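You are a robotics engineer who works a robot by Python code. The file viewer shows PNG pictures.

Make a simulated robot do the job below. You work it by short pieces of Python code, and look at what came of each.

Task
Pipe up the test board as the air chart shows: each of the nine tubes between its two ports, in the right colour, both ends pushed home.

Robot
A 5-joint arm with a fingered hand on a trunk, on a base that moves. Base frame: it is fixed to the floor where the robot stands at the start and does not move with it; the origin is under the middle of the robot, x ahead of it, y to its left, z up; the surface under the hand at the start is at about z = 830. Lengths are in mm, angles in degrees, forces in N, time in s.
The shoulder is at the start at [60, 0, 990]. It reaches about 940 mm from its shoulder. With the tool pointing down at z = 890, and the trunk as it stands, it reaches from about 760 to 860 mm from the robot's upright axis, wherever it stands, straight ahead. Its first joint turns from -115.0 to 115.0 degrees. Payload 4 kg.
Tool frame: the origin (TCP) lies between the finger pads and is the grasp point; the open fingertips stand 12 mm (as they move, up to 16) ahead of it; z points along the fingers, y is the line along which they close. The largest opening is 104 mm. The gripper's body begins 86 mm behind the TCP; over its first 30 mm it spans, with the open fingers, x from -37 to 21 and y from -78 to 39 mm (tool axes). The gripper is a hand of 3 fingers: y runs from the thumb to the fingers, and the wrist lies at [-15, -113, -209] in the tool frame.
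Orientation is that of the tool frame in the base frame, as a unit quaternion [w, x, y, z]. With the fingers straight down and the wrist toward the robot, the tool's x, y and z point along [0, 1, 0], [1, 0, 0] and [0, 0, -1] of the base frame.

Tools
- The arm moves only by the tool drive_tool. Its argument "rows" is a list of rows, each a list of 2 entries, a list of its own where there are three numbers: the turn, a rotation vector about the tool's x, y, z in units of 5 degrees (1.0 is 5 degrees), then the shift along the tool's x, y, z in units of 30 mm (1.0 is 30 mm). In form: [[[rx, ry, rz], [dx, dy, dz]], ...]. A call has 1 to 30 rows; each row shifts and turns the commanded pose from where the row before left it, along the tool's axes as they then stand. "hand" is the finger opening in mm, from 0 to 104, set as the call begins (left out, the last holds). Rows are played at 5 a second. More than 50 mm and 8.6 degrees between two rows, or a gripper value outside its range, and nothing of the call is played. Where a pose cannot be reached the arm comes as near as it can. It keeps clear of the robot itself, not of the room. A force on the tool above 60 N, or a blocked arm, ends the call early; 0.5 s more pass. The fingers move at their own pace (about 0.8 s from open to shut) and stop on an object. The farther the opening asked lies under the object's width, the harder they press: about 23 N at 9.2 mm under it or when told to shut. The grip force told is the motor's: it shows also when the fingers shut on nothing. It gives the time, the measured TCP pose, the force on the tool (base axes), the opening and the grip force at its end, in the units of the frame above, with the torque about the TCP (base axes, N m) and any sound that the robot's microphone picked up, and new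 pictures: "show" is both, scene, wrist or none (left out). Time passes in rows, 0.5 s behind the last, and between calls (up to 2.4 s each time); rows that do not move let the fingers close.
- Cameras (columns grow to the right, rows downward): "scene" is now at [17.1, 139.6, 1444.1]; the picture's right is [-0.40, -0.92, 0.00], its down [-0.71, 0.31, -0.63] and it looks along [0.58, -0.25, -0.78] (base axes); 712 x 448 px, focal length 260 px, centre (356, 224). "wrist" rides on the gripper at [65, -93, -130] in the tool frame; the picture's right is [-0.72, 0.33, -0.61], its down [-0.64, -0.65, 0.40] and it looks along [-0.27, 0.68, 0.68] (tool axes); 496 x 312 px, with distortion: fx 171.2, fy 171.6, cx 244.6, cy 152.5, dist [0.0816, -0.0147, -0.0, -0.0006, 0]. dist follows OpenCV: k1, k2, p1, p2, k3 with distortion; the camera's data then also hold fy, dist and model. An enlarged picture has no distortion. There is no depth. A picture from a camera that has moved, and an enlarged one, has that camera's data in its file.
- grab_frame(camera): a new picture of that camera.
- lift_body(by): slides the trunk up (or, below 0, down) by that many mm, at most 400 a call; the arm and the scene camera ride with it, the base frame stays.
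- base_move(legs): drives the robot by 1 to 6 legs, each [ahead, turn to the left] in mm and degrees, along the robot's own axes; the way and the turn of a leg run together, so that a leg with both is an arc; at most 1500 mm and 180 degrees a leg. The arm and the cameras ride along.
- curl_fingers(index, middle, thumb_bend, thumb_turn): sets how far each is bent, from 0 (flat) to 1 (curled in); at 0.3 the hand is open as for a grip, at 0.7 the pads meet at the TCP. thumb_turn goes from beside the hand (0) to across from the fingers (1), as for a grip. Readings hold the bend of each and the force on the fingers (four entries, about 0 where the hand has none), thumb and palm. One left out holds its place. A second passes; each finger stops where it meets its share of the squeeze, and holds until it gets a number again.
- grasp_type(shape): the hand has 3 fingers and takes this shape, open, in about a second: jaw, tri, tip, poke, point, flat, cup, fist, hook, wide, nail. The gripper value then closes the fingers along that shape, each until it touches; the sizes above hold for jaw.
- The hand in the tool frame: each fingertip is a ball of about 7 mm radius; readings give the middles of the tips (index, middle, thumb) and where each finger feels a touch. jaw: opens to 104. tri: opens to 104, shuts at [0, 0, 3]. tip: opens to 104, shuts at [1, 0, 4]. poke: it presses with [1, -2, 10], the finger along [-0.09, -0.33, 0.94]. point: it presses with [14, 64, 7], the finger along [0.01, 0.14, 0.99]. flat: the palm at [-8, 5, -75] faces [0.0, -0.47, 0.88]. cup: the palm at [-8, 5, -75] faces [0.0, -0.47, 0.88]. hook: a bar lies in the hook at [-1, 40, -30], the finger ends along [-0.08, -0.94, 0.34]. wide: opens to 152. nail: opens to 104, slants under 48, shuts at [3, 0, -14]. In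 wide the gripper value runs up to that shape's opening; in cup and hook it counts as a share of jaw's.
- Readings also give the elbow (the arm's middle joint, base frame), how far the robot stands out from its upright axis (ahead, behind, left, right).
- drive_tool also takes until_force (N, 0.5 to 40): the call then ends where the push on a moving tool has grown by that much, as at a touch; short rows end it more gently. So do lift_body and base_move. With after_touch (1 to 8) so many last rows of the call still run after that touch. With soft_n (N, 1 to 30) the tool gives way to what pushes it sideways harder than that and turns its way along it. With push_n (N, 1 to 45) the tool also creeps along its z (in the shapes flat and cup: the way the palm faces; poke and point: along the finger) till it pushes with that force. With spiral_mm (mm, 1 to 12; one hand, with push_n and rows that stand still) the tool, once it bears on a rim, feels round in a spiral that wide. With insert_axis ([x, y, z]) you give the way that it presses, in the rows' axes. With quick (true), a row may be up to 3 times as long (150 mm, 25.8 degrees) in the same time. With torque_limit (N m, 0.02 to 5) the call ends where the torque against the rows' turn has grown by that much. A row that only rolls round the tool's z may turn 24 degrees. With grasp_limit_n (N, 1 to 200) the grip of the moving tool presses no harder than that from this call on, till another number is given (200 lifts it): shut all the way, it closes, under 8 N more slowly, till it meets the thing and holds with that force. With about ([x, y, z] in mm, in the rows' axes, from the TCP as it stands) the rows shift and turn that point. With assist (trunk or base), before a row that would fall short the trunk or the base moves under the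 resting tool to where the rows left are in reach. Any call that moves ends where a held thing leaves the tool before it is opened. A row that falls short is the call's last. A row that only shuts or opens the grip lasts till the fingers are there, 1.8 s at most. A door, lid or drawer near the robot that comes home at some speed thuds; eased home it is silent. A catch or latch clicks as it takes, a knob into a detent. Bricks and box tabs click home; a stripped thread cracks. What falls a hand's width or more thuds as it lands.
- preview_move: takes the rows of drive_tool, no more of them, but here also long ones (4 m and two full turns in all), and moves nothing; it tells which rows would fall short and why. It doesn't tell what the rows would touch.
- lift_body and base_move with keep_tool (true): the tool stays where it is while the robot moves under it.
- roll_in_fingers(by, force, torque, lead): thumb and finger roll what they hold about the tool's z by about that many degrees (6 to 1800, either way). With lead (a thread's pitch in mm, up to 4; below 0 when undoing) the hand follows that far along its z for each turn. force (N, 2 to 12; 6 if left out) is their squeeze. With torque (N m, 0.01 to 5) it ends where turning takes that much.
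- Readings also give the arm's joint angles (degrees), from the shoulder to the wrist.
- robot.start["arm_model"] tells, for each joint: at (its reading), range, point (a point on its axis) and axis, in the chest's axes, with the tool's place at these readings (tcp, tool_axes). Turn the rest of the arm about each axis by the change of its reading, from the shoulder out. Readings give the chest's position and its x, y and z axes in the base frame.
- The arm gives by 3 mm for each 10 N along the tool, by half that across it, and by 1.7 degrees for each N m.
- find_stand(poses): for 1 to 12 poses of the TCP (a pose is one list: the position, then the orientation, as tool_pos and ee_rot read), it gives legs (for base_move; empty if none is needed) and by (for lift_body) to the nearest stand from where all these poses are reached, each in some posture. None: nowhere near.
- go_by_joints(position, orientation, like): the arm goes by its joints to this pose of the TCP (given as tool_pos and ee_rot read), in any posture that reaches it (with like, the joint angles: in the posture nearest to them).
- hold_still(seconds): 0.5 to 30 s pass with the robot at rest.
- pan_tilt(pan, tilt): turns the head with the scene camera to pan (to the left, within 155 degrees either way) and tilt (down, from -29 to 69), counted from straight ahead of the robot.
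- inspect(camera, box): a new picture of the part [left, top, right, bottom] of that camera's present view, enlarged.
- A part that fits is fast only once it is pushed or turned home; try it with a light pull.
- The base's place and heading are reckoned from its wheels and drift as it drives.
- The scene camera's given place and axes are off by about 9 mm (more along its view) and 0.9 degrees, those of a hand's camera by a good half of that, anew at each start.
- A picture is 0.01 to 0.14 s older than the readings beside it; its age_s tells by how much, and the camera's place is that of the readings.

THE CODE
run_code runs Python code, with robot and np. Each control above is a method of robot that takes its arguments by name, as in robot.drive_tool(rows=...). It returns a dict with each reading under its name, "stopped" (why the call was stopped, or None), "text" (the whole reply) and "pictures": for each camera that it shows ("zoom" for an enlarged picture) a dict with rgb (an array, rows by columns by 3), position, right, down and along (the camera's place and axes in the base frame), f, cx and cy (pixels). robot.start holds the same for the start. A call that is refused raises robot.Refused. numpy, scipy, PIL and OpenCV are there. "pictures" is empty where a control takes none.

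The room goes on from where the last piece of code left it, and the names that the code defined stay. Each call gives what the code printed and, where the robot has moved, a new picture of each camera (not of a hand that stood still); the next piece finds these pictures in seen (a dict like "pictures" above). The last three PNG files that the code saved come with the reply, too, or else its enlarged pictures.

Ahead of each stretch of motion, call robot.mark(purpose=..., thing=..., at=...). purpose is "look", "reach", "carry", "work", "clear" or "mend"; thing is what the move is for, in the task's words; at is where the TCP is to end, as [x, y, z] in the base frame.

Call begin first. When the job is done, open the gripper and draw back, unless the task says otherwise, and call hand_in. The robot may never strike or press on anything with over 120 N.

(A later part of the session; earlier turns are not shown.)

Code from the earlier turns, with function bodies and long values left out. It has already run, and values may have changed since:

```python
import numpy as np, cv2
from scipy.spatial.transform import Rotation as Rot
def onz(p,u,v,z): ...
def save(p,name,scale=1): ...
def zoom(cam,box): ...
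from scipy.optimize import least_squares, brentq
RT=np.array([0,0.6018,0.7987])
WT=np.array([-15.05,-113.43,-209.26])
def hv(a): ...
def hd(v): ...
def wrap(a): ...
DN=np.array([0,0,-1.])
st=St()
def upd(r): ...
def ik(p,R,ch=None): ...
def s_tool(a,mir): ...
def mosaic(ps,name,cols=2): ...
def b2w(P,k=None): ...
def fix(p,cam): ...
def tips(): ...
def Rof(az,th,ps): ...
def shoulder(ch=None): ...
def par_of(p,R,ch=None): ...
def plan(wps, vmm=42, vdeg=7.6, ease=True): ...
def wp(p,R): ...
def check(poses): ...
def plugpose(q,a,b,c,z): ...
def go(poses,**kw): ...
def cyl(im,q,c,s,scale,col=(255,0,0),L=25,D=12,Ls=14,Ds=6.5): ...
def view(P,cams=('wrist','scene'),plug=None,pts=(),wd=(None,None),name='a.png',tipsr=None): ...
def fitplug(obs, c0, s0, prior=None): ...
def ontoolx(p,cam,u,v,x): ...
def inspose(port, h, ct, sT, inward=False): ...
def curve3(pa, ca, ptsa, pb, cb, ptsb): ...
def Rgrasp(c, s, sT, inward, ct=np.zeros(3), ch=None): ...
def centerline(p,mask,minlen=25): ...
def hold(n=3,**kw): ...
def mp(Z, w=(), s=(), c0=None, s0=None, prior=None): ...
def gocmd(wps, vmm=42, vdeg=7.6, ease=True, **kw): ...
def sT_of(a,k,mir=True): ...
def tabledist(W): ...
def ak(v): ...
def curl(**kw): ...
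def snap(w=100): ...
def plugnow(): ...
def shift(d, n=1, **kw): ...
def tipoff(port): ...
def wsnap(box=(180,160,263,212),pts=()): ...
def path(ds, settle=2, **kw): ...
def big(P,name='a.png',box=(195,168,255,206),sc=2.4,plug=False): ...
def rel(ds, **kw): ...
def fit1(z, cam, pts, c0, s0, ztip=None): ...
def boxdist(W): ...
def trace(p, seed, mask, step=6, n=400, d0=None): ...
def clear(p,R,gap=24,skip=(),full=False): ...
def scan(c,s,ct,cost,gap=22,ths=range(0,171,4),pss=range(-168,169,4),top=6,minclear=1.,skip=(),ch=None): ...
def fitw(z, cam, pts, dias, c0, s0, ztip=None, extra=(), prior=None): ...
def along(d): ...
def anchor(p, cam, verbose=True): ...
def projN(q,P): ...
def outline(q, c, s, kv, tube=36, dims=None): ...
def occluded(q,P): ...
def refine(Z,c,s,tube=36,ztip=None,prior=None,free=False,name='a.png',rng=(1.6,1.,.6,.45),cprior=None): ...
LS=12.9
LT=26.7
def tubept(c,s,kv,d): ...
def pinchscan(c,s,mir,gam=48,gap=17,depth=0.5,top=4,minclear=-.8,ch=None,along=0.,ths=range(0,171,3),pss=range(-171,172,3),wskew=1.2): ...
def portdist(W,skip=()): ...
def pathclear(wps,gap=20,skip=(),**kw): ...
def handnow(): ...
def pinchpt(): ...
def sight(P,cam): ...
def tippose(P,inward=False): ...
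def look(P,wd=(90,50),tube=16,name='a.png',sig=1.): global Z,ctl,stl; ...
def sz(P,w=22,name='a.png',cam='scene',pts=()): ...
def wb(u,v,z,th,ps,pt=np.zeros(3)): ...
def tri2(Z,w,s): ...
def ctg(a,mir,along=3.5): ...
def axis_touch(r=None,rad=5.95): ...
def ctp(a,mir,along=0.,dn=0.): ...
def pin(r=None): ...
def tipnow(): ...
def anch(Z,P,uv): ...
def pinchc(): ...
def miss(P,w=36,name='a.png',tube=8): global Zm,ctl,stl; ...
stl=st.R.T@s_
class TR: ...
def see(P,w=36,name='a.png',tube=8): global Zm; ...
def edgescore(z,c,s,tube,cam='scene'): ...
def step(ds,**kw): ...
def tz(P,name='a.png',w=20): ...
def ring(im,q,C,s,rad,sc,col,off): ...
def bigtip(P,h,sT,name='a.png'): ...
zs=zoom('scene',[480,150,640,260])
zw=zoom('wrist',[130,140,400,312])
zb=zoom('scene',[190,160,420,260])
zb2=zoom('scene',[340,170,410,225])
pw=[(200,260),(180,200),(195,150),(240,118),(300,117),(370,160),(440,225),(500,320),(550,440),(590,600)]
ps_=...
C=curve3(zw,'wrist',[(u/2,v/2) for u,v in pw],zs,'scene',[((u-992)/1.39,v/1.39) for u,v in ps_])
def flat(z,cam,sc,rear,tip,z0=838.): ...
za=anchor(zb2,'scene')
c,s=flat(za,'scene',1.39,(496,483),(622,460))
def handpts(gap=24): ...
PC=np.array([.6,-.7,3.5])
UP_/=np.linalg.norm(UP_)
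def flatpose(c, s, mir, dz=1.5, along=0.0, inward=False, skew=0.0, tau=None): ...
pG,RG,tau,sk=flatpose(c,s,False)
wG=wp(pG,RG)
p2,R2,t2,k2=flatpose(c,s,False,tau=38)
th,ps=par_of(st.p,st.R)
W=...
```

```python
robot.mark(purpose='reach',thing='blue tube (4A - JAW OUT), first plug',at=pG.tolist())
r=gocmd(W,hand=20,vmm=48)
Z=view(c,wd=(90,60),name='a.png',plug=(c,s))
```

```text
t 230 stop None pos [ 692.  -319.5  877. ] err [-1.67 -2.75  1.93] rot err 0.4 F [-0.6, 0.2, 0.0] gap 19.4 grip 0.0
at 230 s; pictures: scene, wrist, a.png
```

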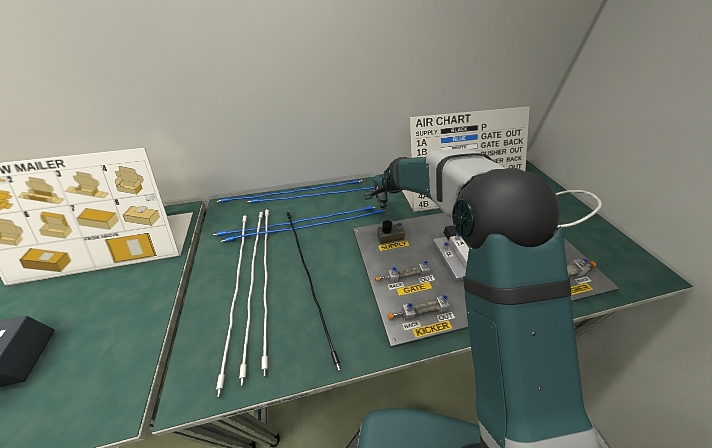

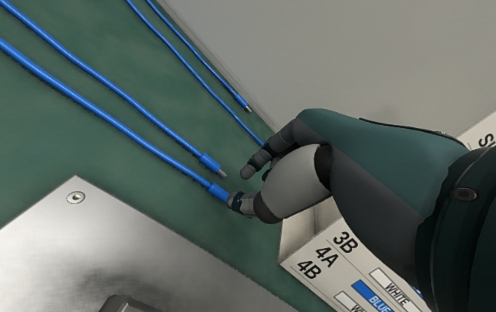

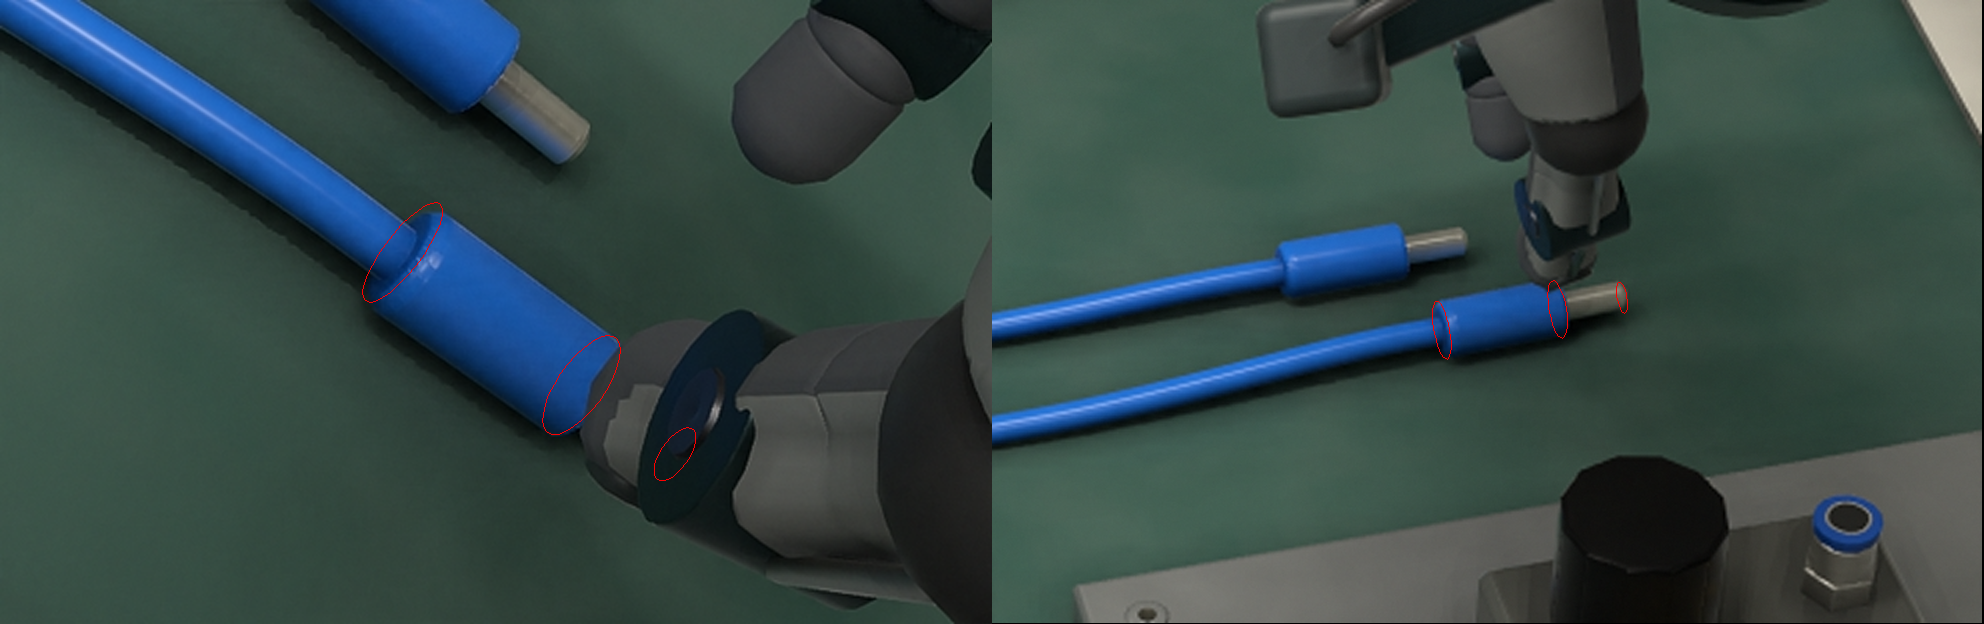

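```python
c,s,kv=refine(Z,c,s,tube=24,name=None,ztip=None,cprior=(c,2.));print(c,s)
pG,RG,tau,sk=flatpose(np.r_[c[:2],838.],hv(hd(s)),False,along=-2.);wG=wp(pG,RG)
r=gocmd([np.r_[pG+[0,0,5],wG[3:]]],vmm=20,hand=18)
r=rel([[0,0,-1.5]]*7,until_force=3)
print([t.round(1) for t in tips()],r.get('touch'),r['finger forces'])
Z=view(c,wd=(80,50),name='a.png',plug=(c,s),pts=tips())
```

```text
cost 16 n [46, 60] c [ 692.03 -315.63  839.64] hd -93 pitch -1 sd [0.1  0.1  0.13] [0.5 0.5] 
[ 692.03 -315.63  839.64] [-0.05 -1.   -0.01]
t 231 stop None pos [ 691.5 -317.2  848.6] err [-1.04 -3.17  0.53] rot err 0.8 F [0.2, 0.5, -0.2] gap 18.7 grip 0.1
t 233 stopped in row 6: the force on the tool changed by as much as was asked; the commanded pose now lies on the row's line, as far along as the tool got pos [ 691.6 -316.8  844.3] F [-0.5, 0.4, 1.9] None fing [0.0, 0.1, 0.0, 0.0, 2.0, 0.0] []
[array([ 707. , -319.4,  842.2]), array([ 682.9, -321. ,  891.4]), array([ 674.4, -316.1,  840. ])] [None, None, [3.2, -19.9, 13.2]] [0.0, 0.1, 0.0, 0.0, 2.0, 0.0]
at 233 s; pictures: scene, wrist, a.png
```

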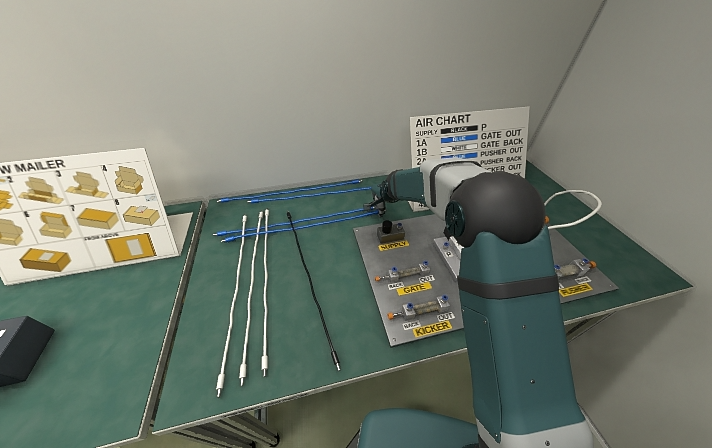

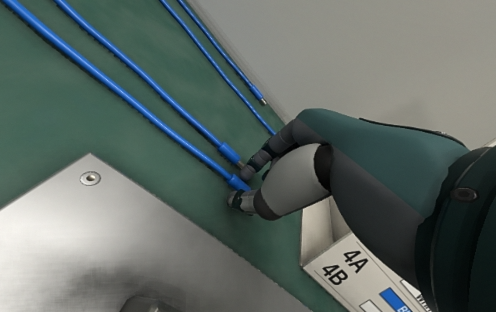

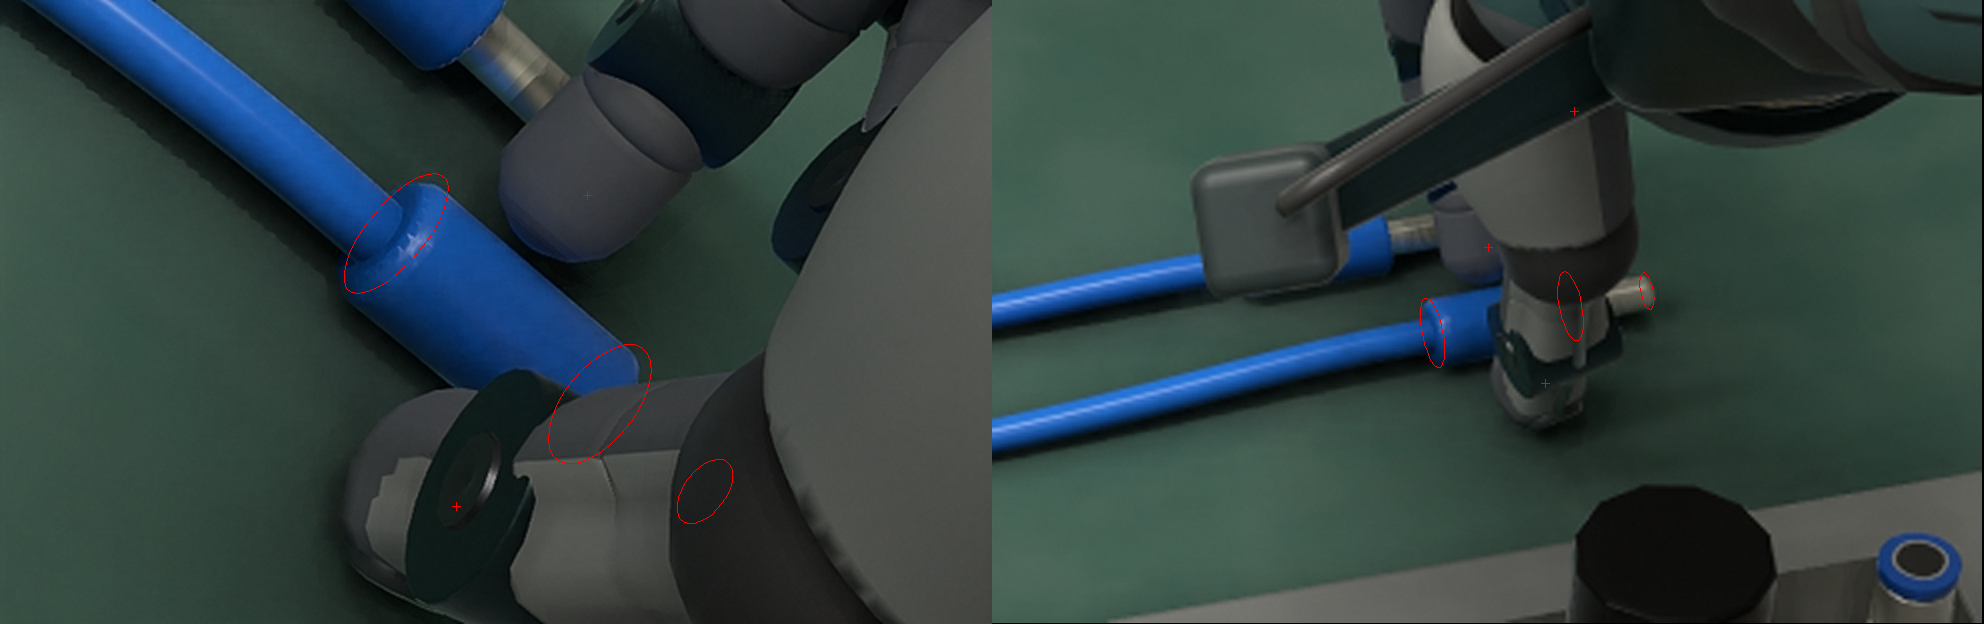

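```python
robot.mark(purpose='mend',thing='blue tube (4A - JAW OUT), first plug',at=(st.p+[0,0,22]).tolist())
r=rel([[0,0,11]]*2)
r=upd(robot.grasp_type(shape='nail'));print(r['fingertips'])
r=hold(3,hand=22,grasp_limit_n=200)
Z=view(st.p+[0,0,5],wd=(130,80),name='a.png',pts=tips())
```

```text
t 234 None pos [ 693.  -316.4  863.9] F [0.0, -0.1, 0.2] None fing [0.0, 0.1, 0.1, 0.0, 0.0, 0.0] []
[[0.4, 56.8, 1.9], [-8.3, -4.3, -47.2], [-0.1, -58.6, 2.4]]
t 237 None gap 22.8 grip 0.1 [0.0, 0.0, 0.0, 0.0, 0.0, 0.0] [[3.2, 17.9, -13.9], [-8.3, -4.3, -47.2], [2.5, -18.7, -14.8]] None [-0.06, 0.09, 0.11]
at 237 s; pictures: scene, wrist, a.png
```

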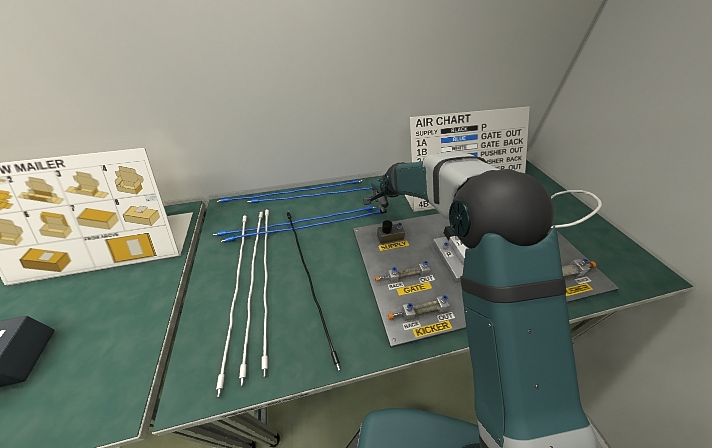

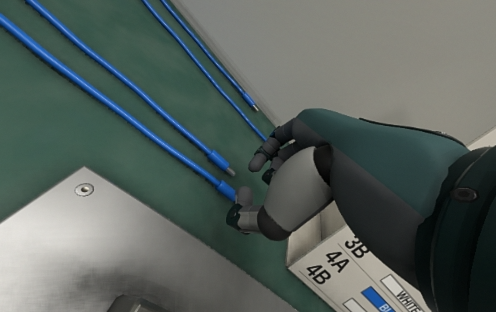

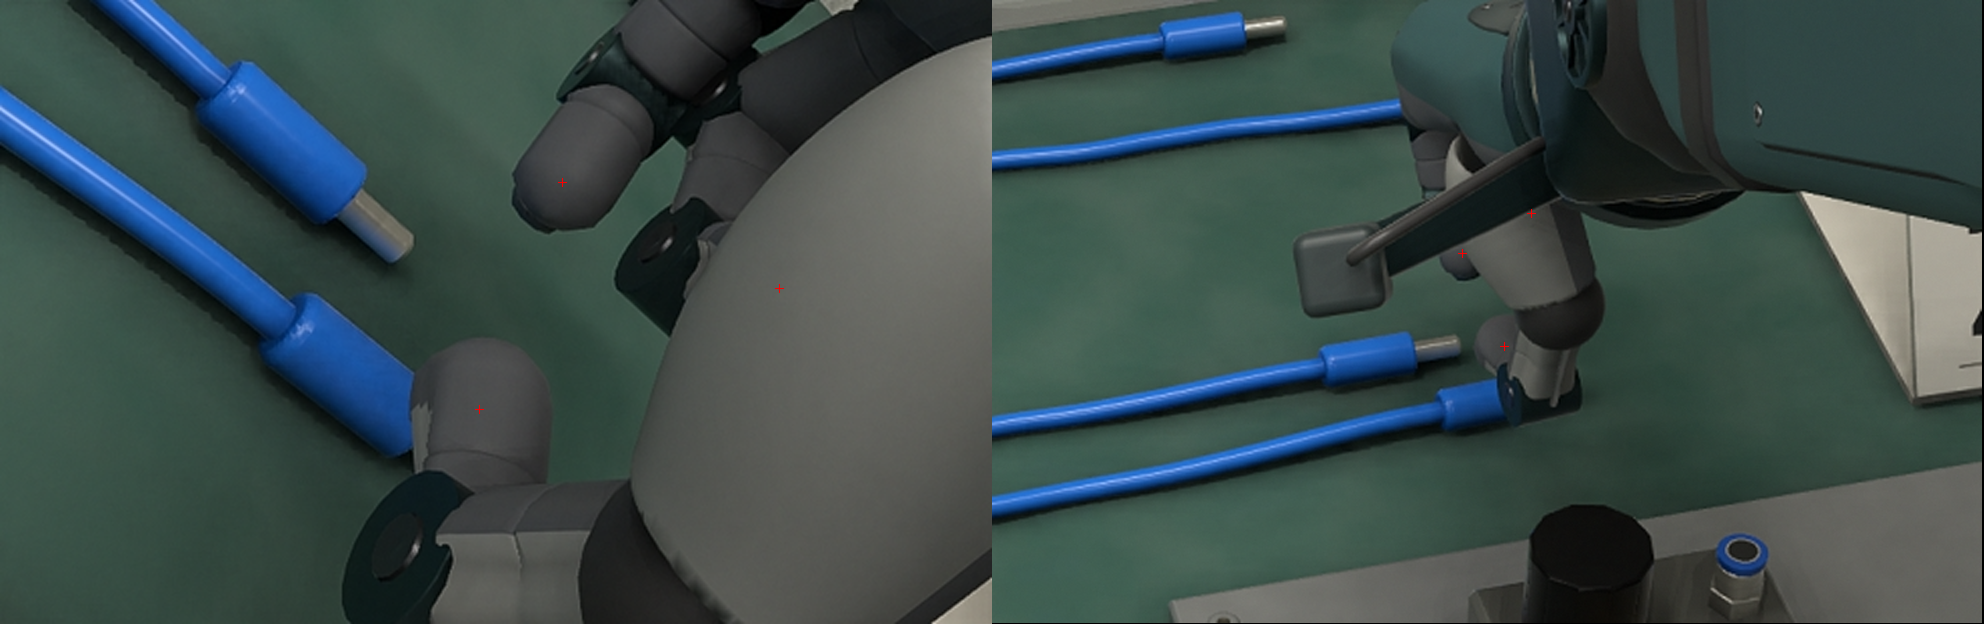

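```python
PC=np.array([2.9,-.4,-14.3]);UP_=np.array([.02,1,.02]);UP_/=np.linalg.norm(UP_)
cf=np.r_[c[:2],838.];sf=hv(hd(s));nb=-hv(hd(s)+90)
pG,RG,tau,sk=flatpose(cf,sf,False,along=-.5);wG=wp(pG,RG);print(tau,wG,nb)
robot.mark(purpose='reach',thing='blue tube (4A - JAW OUT), first plug',at=(pG+nb*8).tolist())
st.cmd=None
r=gocmd([np.r_[pG+nb*3+[0,0,16],wG[3:]],np.r_[pG+nb*4+[0,0,6],wG[3:]],np.r_[pG+nb*10+[0,0,4],wG[3:]]],vmm=16)
r=rel([[0,0,-1.5]]*7,until_force=3)
print([t.round(1) for t in tips()],r.get('touch'),r['finger forces'])
Z=view(c,wd=(90,50),name='a.png',pts=tips())
```

```text
5.176948344529818 [ 692.46 -319.35  825.53   51.46   -8.31] [-1.    0.05 -0.  ]
t 238 stop None pos [ 680.8 -319.3  831. ] err [-1.67 -0.48  1.47] rot err 0.5 F [1.3, 0.1, -0.2] gap 22.8 grip 0.0
t 239 stopped in row 4: the force on the tool changed by as much as was asked; the commanded pose now lies on the row's line, as far along as the tool got pos [ 679.6 -318.1  829. ] F [-0.2, -0.2, 1.3] None fing [0.1, 0.0, 0.1, 0.0, 1.5, 0.0] []
[array([ 697.3, -316.4,  844.1]), array([ 674.5, -321.8,  876.7]), array([ 661. , -313. ,  843.3])] [None, None, [1.1, -43.1, -10.9]] [0.1, 0.0, 0.1, 0.0, 1.5, 0.0]
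at 239 s; pictures: scene, wrist, a.png
```

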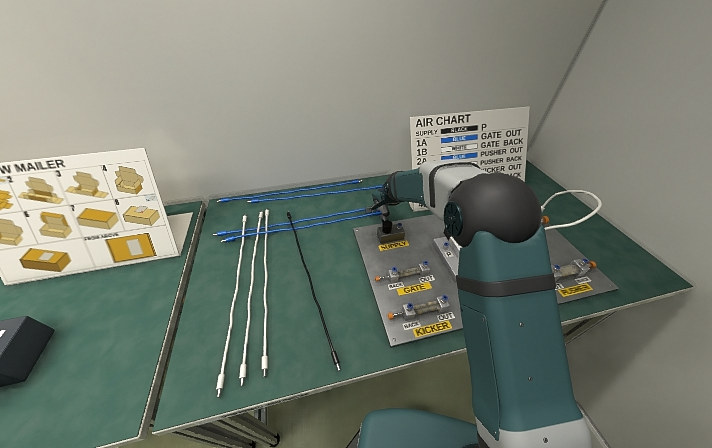

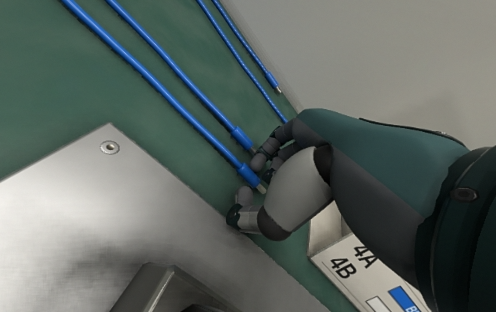

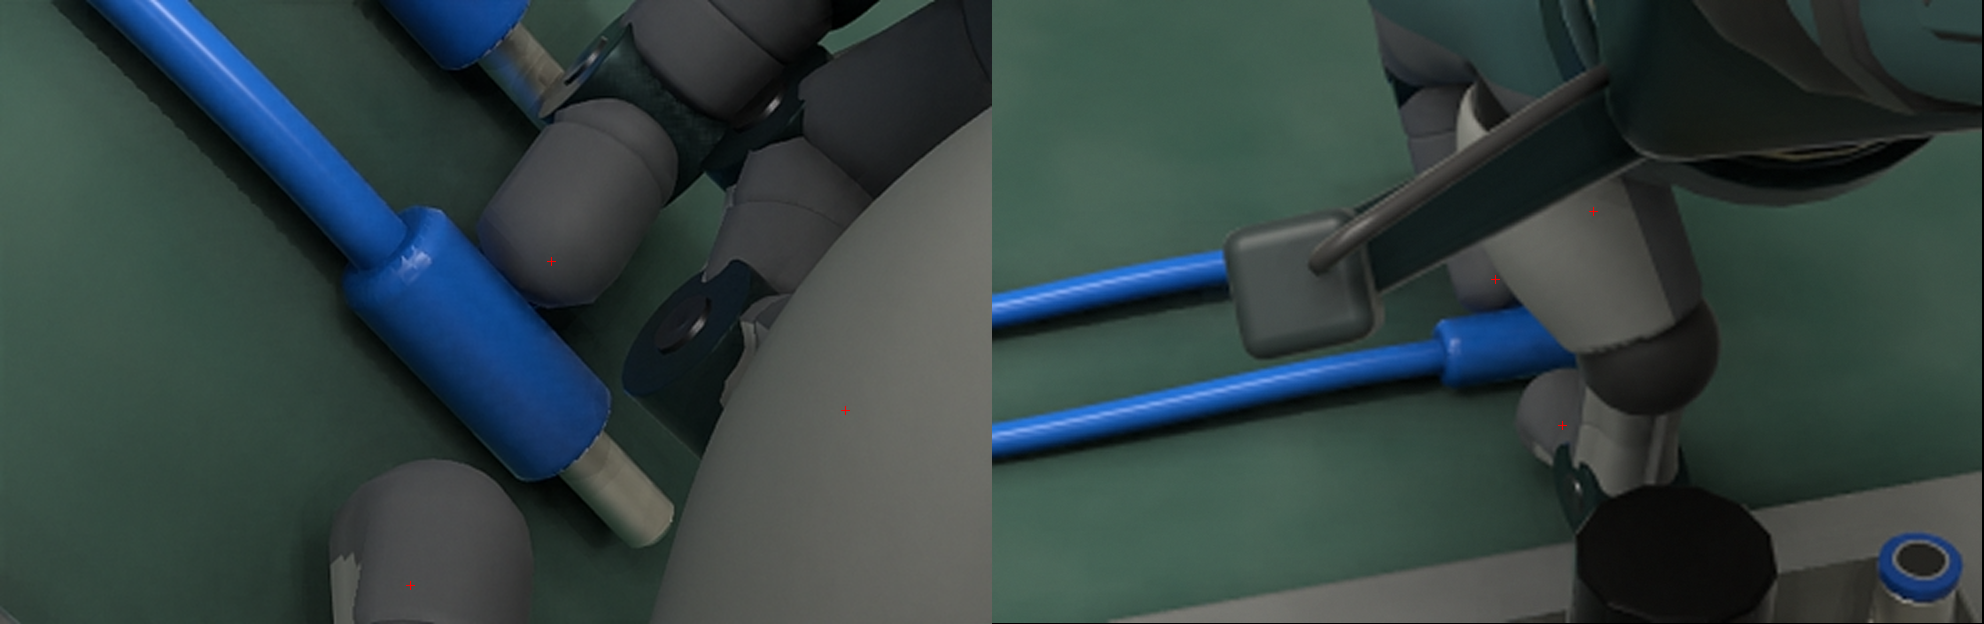

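```python
r=rel([-nb*3+[0,0,1.5],-nb*3.5],hand=17)
r=rel([[0,0,-1.5]]*8,until_force=3)
print([t.round(1) for t in tips()],r['fingertips'],r.get('touch'),r['finger forces'])
Z=view(c,wd=(90,50),name='a.png',pts=tips())
```

```text
t 240 None pos [ 686.1 -319.1  830.9] F [-0.6, -0.5, -0.4] None fing [0.1, 0.0, 0.1, 0.1, 0.0, 0.0] []
t 242 stopped in row 6: the force on the tool changed by as much as was asked; the commanded pose now lies on the row's line, as far along as the tool got pos [ 687.2 -318.8  825.6] F [-0.6, 0.1, 0.4] None fing [2.2, 0.0, 0.0, 0.0, 0.0, 0.0] []
[array([ 703.9, -315.3,  839.2]), array([ 682.5, -322.7,  873.6]), array([ 671.1, -314. ,  839.8])] [[3.5, 16.6, -13.7], [-8.5, -3.6, -47.5], [2.3, -16.2, -14.7]] [[0.6, 33.1, -16.8], None, None] [2.2, 0.0, 0.0, 0.0, 0.0, 0.0]
at 242 s; pictures: scene, wrist, a.png
```

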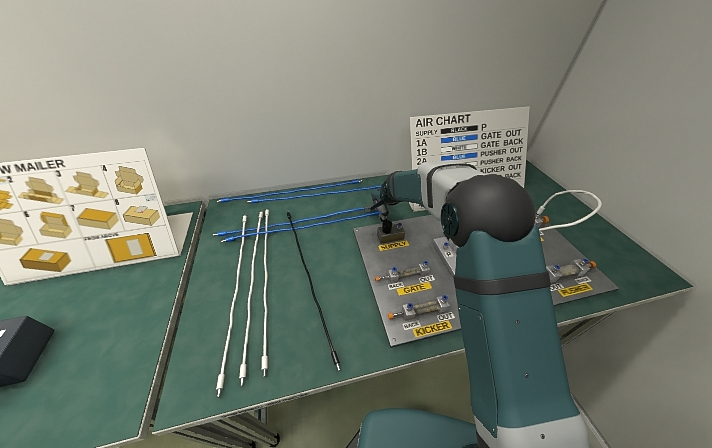

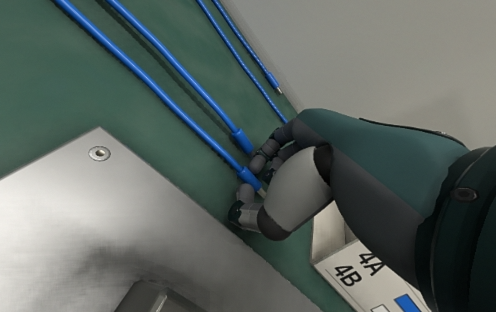

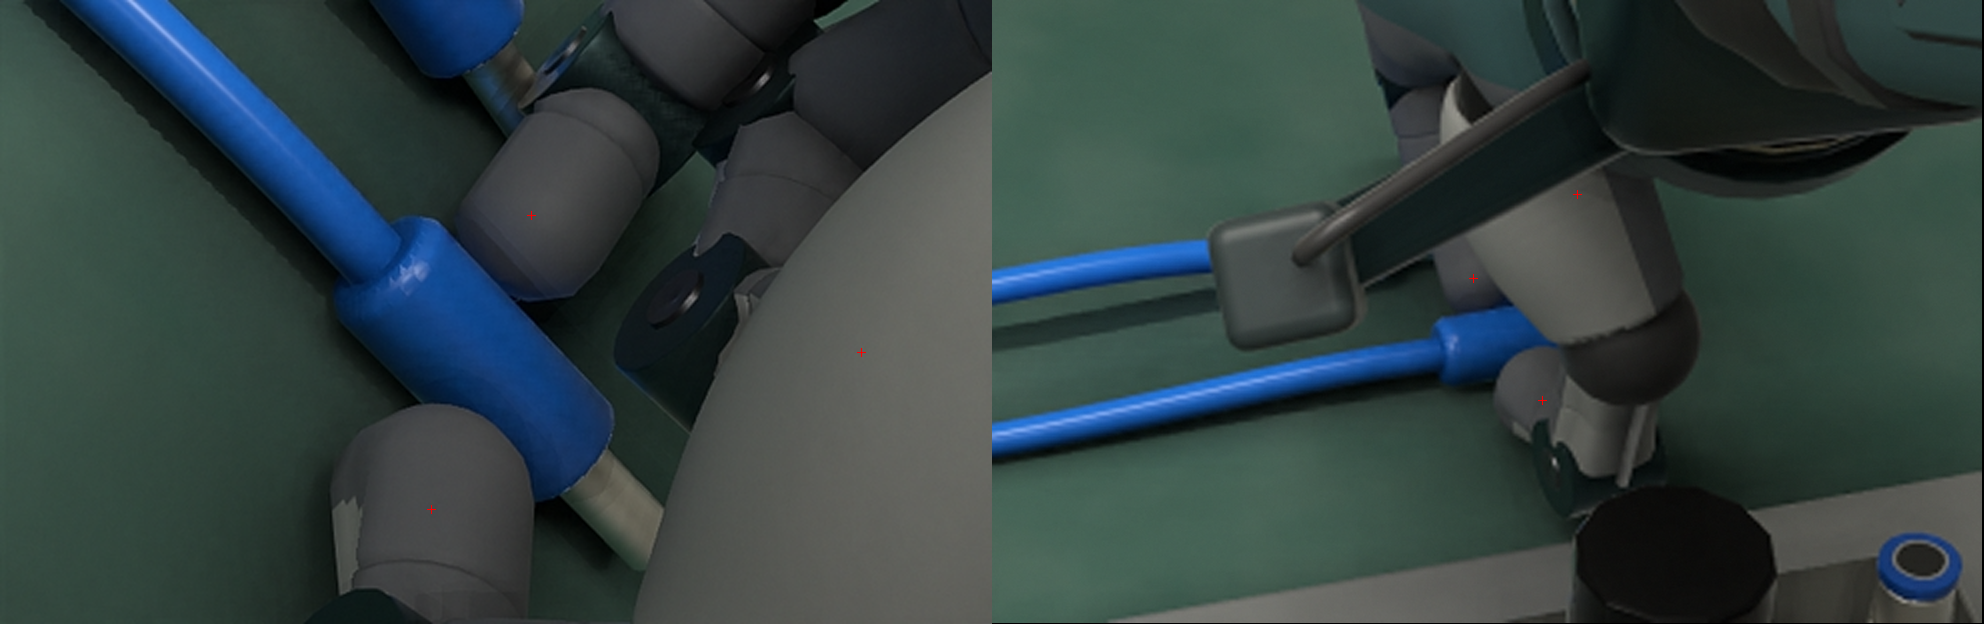

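```python
r=hold(4,hand=0,grasp_limit_n=6,push_n=3);print(st.p,[t.round(1) for t in tips()]);pin()
Z=view(c,wd=(80,50),name='a.png',pts=tips())
```

```text
t 244 None gap 6.6 grip 2.6 [5.6, 0.1, 0.1, 0.1, 5.7, 0.0] [[2.7, 8.2, -14.1], [-9.1, -4.4, -57.3], [3.1, -12.9, -15.2]] [[2.2, 3.4, -11.8], None, [1.6, -8.0, -12.0]] [-0.14, -0.84, 2.71]
[ 687.7 -318.5  825.5] [array([ 696. , -315.2,  839.4]), array([ 682.2, -322.2,  883.3]), array([ 674.9, -313.1,  840.2])]
t 243.9 F 5.6 5.7 tips [  2.7   8.2 -14.1] [  3.1 -12.9 -15.2] dist 21.1 axis pt [ 0.96 -2.54 -9.26] bias [-1.88 -0.48  5.28]
at 244 s; pictures: scene, wrist, a.png
```

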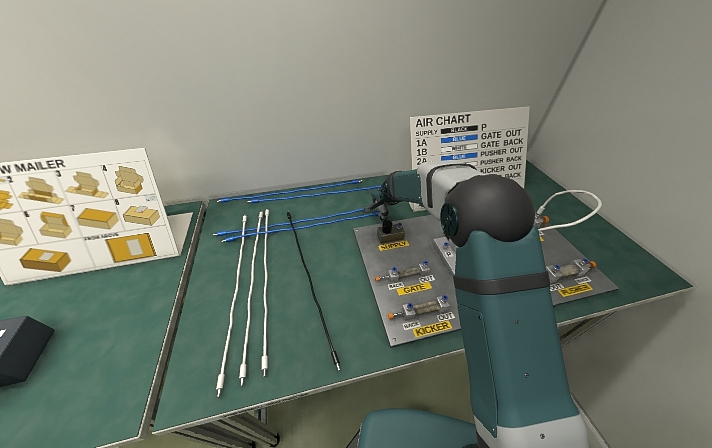

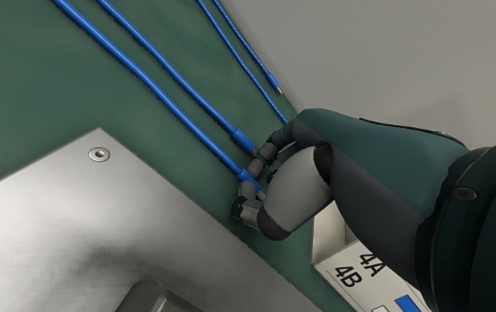

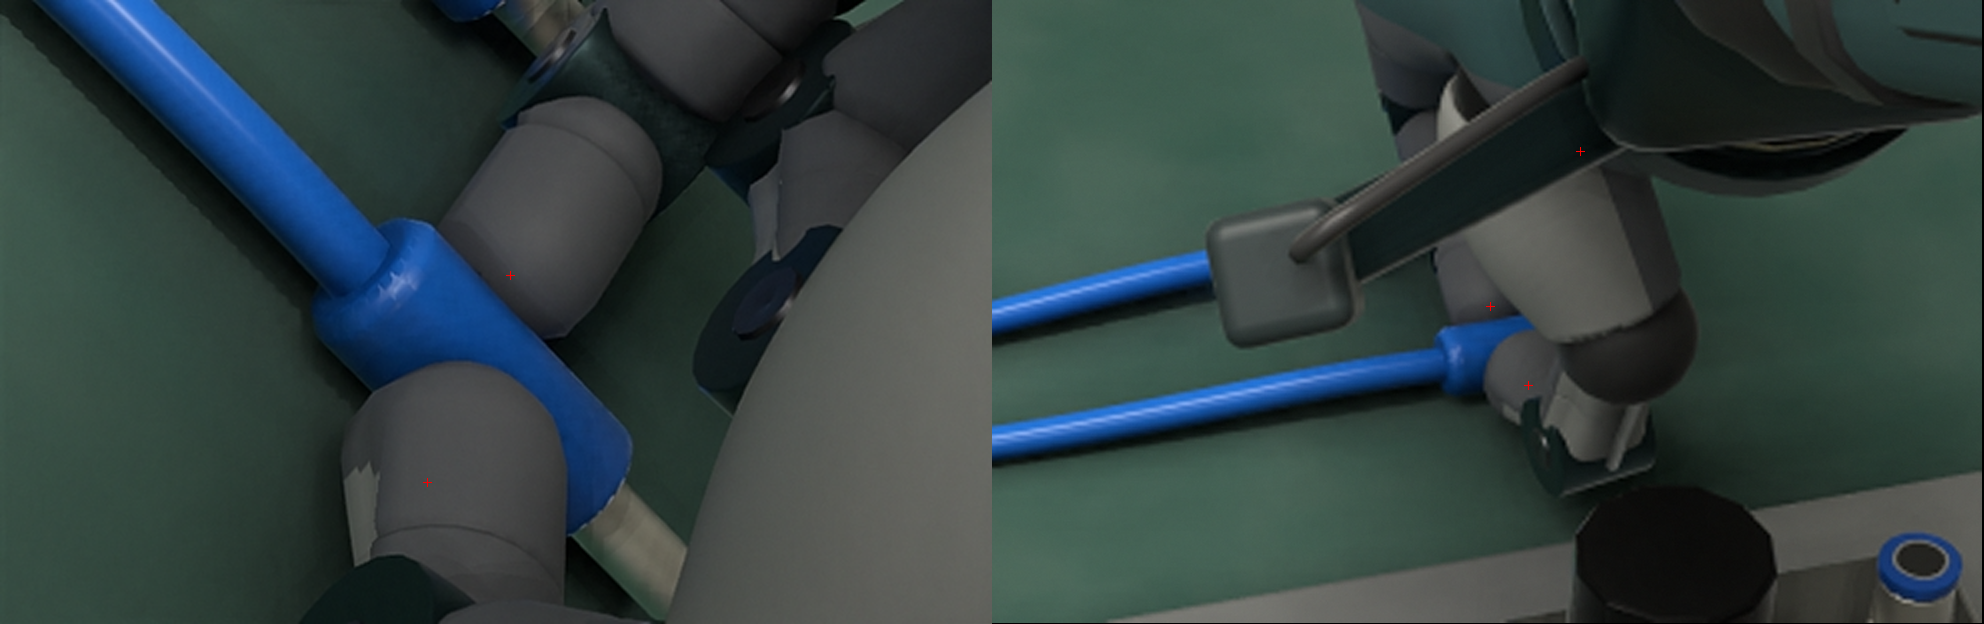

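```python
def handpts(gap=12):
    g=gap/2+7;P=[]
    for ch in (np.array([[3,g,-14.3],[3,g+17,-23],[4,g*.5+39,-49],[6.6,34,-80]]),np.array([[-9,-4,-55],[-9,4,-38],[-10,30,-32],[-12,34,-80]])):
        for i in range(3):
            for t in np.linspace(0,1,4 if i<2 else 7)[:-1]: P.append(np.r_[ch[i]+(ch[i+1]-ch[i])*t,6.8 if i==0 and t<.5 else (7.5 if i<2 and t<.5 else 8.5)])
    ch=np.array([[3,-g-.5,-14.7],[2,-g-24,-20],[1,-g*.5-41,-53],[0,-34,-82],[-3,-25,-105]]);rd=[7,9,11,20,22]
    for i in range(4):
        for t in np.linspace(0,1,5)[:-1]: P.append(np.r_[ch[i]+(ch[i+1]-ch[i])*t,rd[i]+(rd[i+1]-rd[i])*t])
    for t in np.linspace(0,1,7): P.append(np.r_[np.array([-3,26,-82])*(1-t)+np.array([-12,-50,-128])*t,17+13*t])
    P+=[[-15,-66,-146,42],[-15,-90,-178,48],[-15,-113,-209,52],[68,-100,-137,20],[35,-88,-143,10]]
    return np.array(P,float)
pc0=pinchc();print(pc0)
Wt=[]
for f,tau_ in ((.33,17),(.66,30),(1,43)):
    p,R,_,sk=flatpose(pc0+sf*28*min(1,f*1.6)-nb*5*f,sf,False,dz=.6*f+.5,tau=tau_);Wt.append(wp(p,R));print(sk,Wt[-1],clear(p,R,8))
for a in (45,55):
    pI,RI=inspose('JO',-13,PC,s_tool(a,False));print(a,wp(pI,RI),clear(pI,RI,8,skip=('JO',)),b2w(pI+RI@np.array([-15,-66,-146])))
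```

```text
[ 685.45 -314.16  839.81]
13.281416929089236 [ 688.18 -335.75  827.69   48.46  -26.15] (1.6, [3.0, -12.0, -15.0])
24.797847635082828 [ 691.45 -351.04  829.78   42.46  -42.64] (1.7, [3.0, -12.0, -15.0])
33.68500336485954 [ 695.57 -352.28  832.44   34.53  -55.85] (1.8, [3.0, -12.0, -15.0])
45 [ 484.37 -655.4   899.99   34.38   58.95] (25.4, [3.0, 11.0, -14.0]) [ 439.81 -568.95  992.62]
55 [ 486.3  -656.16  901.58   27.26   67.14] (10.3, [-15.0, -66.0, -146.0]) [ 431.78 -561.25  973.03]
at 244 s; pictures: none, as the robot has not moved
```

```python
robot.mark(purpose='carry',thing='blue tube to JAW OUT',at=pI.tolist())
st.cmd=None
r=gocmd(Wt,vmm=20);pin();print(pinchc())
Z=view(pinchc(),wd=(90,60),name='a.png',pts=tips())
```

```text
t 246 stop None pos [ 695.8 -351.9  831.9] err [ 0.23  0.38 -0.54] rot err 0.3 F [-0.2, -0.1, 1.4] gap 6.6 grip 3.3
t 246.4 F 2.7 2.8 tips [  2.9   9.2 -14.2] [  3.1 -12.9 -15.2] dist 22.1 axis pt [ 3.83 -2.22 -7.99] bias [ 1.35 -1.53  4.81]
[ 687.73 -342.44  840.49]
at 246 s; pictures: scene, wrist, a.png
```

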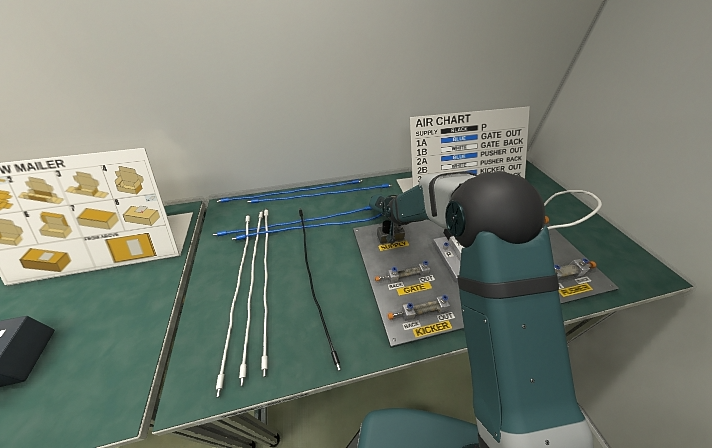

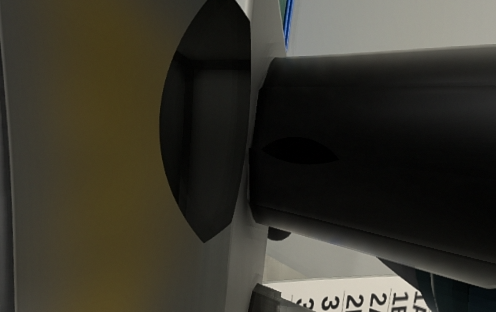

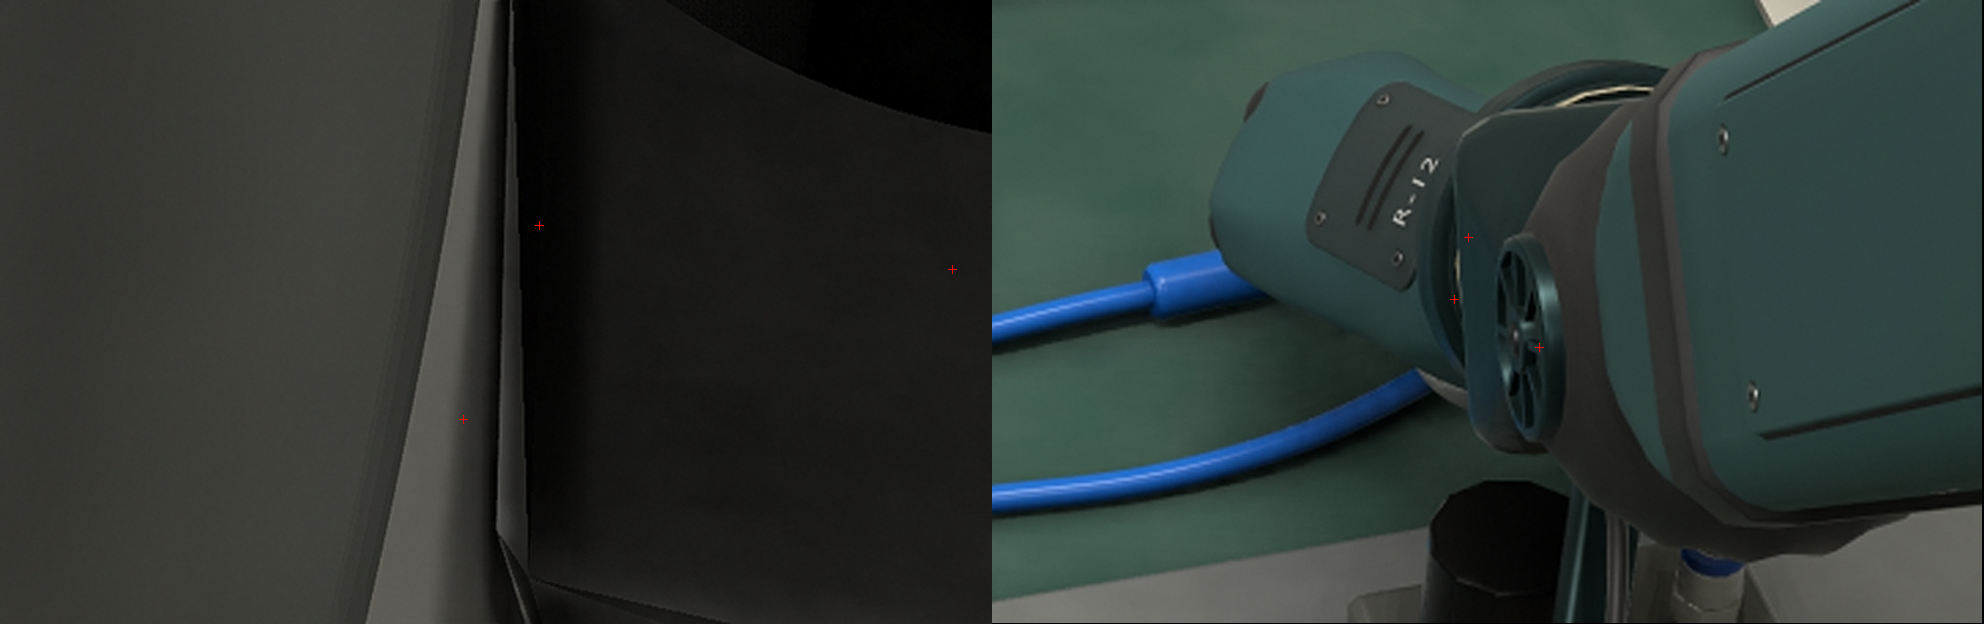

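```python
r=hold(2,hand=0,grasp_limit_n=11);pin()
r=rel([[0,0,8]]*3+[[0,0,14]]*2);pin()
Z=view(pinchc(),wd=(90,60),name='a.png',pts=tips())
```

```text
t 247 None gap 6.5 grip 11.3 [9.0, 0.1, 0.1, 0.0, 8.4, 0.0] [[2.0, 10.0, -14.2], [-8.4, -2.0, -58.3], [1.9, -13.4, -15.0]] [[3.4, 4.0, -10.2], None, [0.1, -8.2, -7.1]] [-0.53, 0.59, 1.68]
t 247.2 F 9.0 8.4 tips [  2.   10.  -14.2] [  1.9 -13.4 -15. ] dist 23.4 axis pt [ 1.76 -2.86 -4.9 ] bias [ 0.02 -1.52  7.51]
t 249 None pos [ 696.9 -351.2  883.8] F [0.3, 0.1, 0.6] None fing [8.6, 0.1, 0.0, 0.1, 8.4, 0.0] []
t 248.7 F 8.6 8.4 tips [  3.2   8.7 -13.1] [  1.9 -13.4 -15. ] dist 22.2 axis pt [ 2.33 -1.25 -4.56] bias [-0.14 -0.1   7.79]
at 249 s; pictures: scene, wrist, a.png
```

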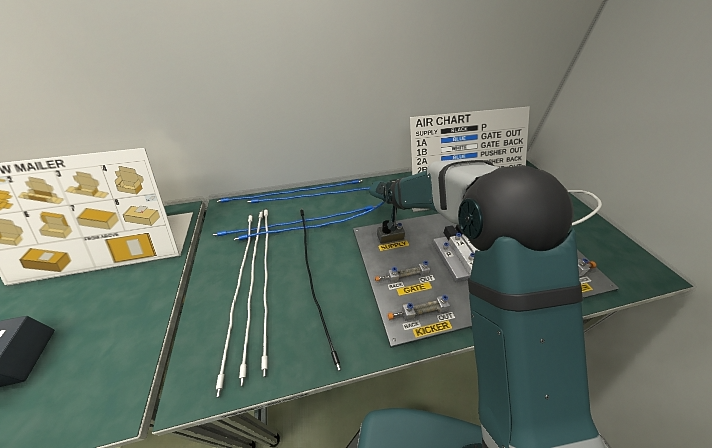

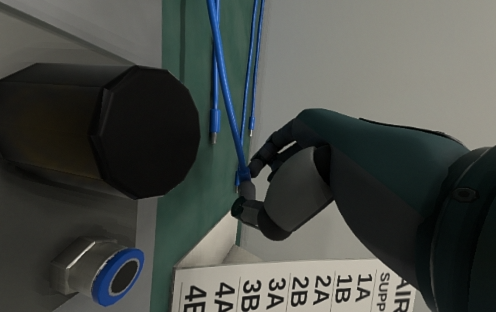

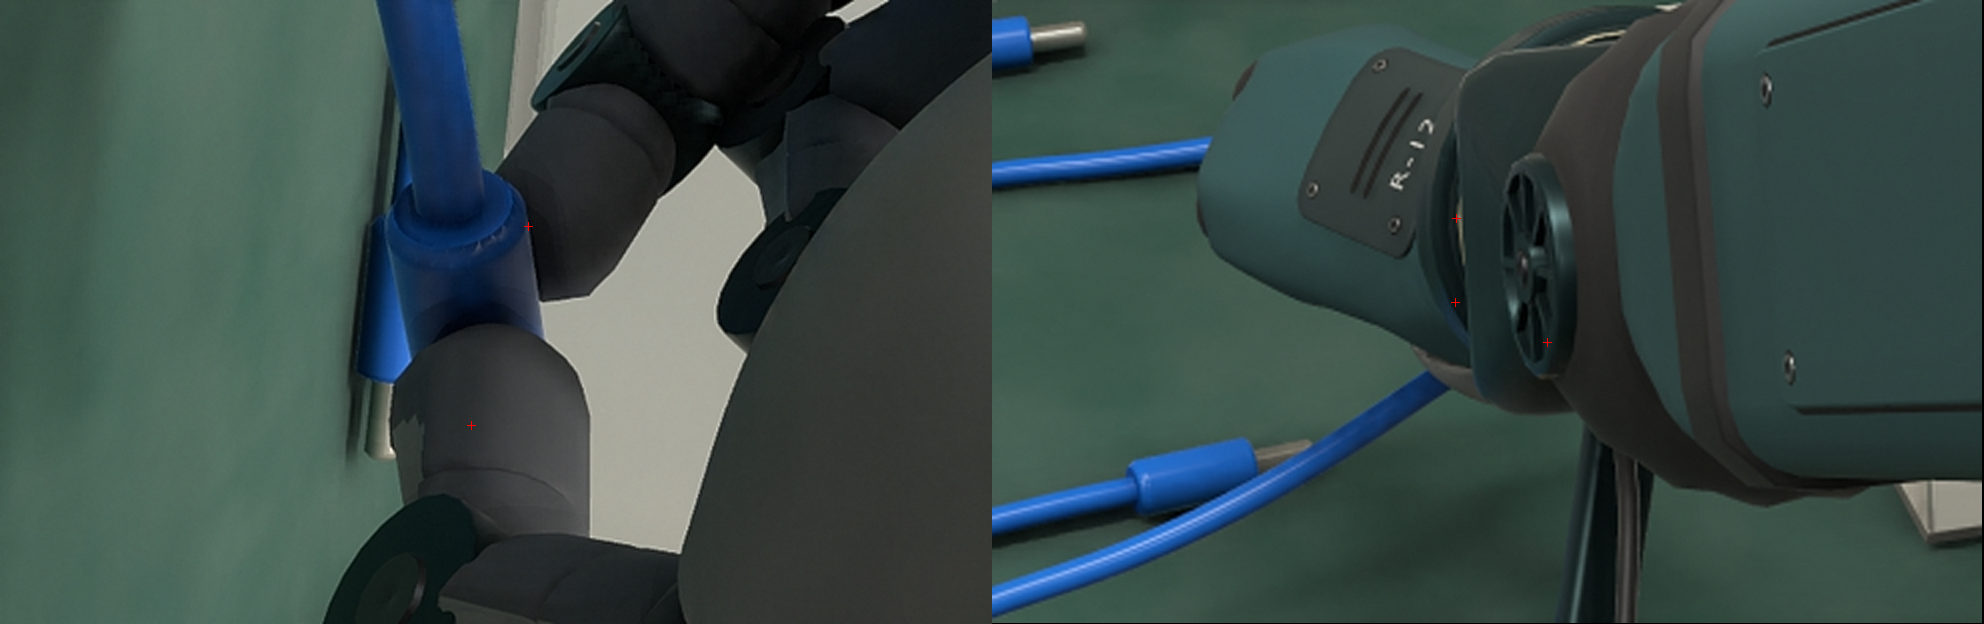

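```python
def inhand(z,rear,pts=(),seed=None,dn=2.,name='b.png',tube=10):
    # wrist view only; the axis passes by the pinch, dn outward
    s0=st.R@(seed if seed is not None else stl);sl=st.R.T@s0;n=np.array([-sl[2],0,sl[0]]);n*=np.sign(n[2])/np.linalg.norm(n)
    pc=pinchc()+st.R@n*dn
    obs=[(z,'wrist',-LS,rear[0]/2,rear[1]/2,.4)]+[(z,'wrist',t,u/2,v/2,.5) for t,u,v in pts]
    c1,s1=fitplug(obs,pc,s0,pc)
    c2,s2,kv=refine({'wrist':z},c1,s1,tube=tube,prior=pc,name=name,rng=(1.2,.7,.45))
    for c_,s_ in ((c1,s1),(c2,s2)): print('tool',st.R.T@(c_-st.p),np.round(ak(st.R.T@s_)),'pinch along %.1f'%((pinchc()-c_)@s_))
    return c1,s1,c2,s2
c1,s1,c2,s2=inhand(Z['wrist'],(452,215),seed=s_tool(50,False))
```

```text
fit cost 0.0
cost 11 n [35] c [ 687.47 -339.81  889.5 ] hd -48 pitch -4 sd [0.97 0.68 0.27] [2.6 0.8] 
tool [  3.97  -2.35 -12.62] [-51.   1.] pinch along 0.2
tool [  6.74  -2.17 -14.18] [-42.  11.] pinch along 2.8
at 249 s; pictures: b.png
```

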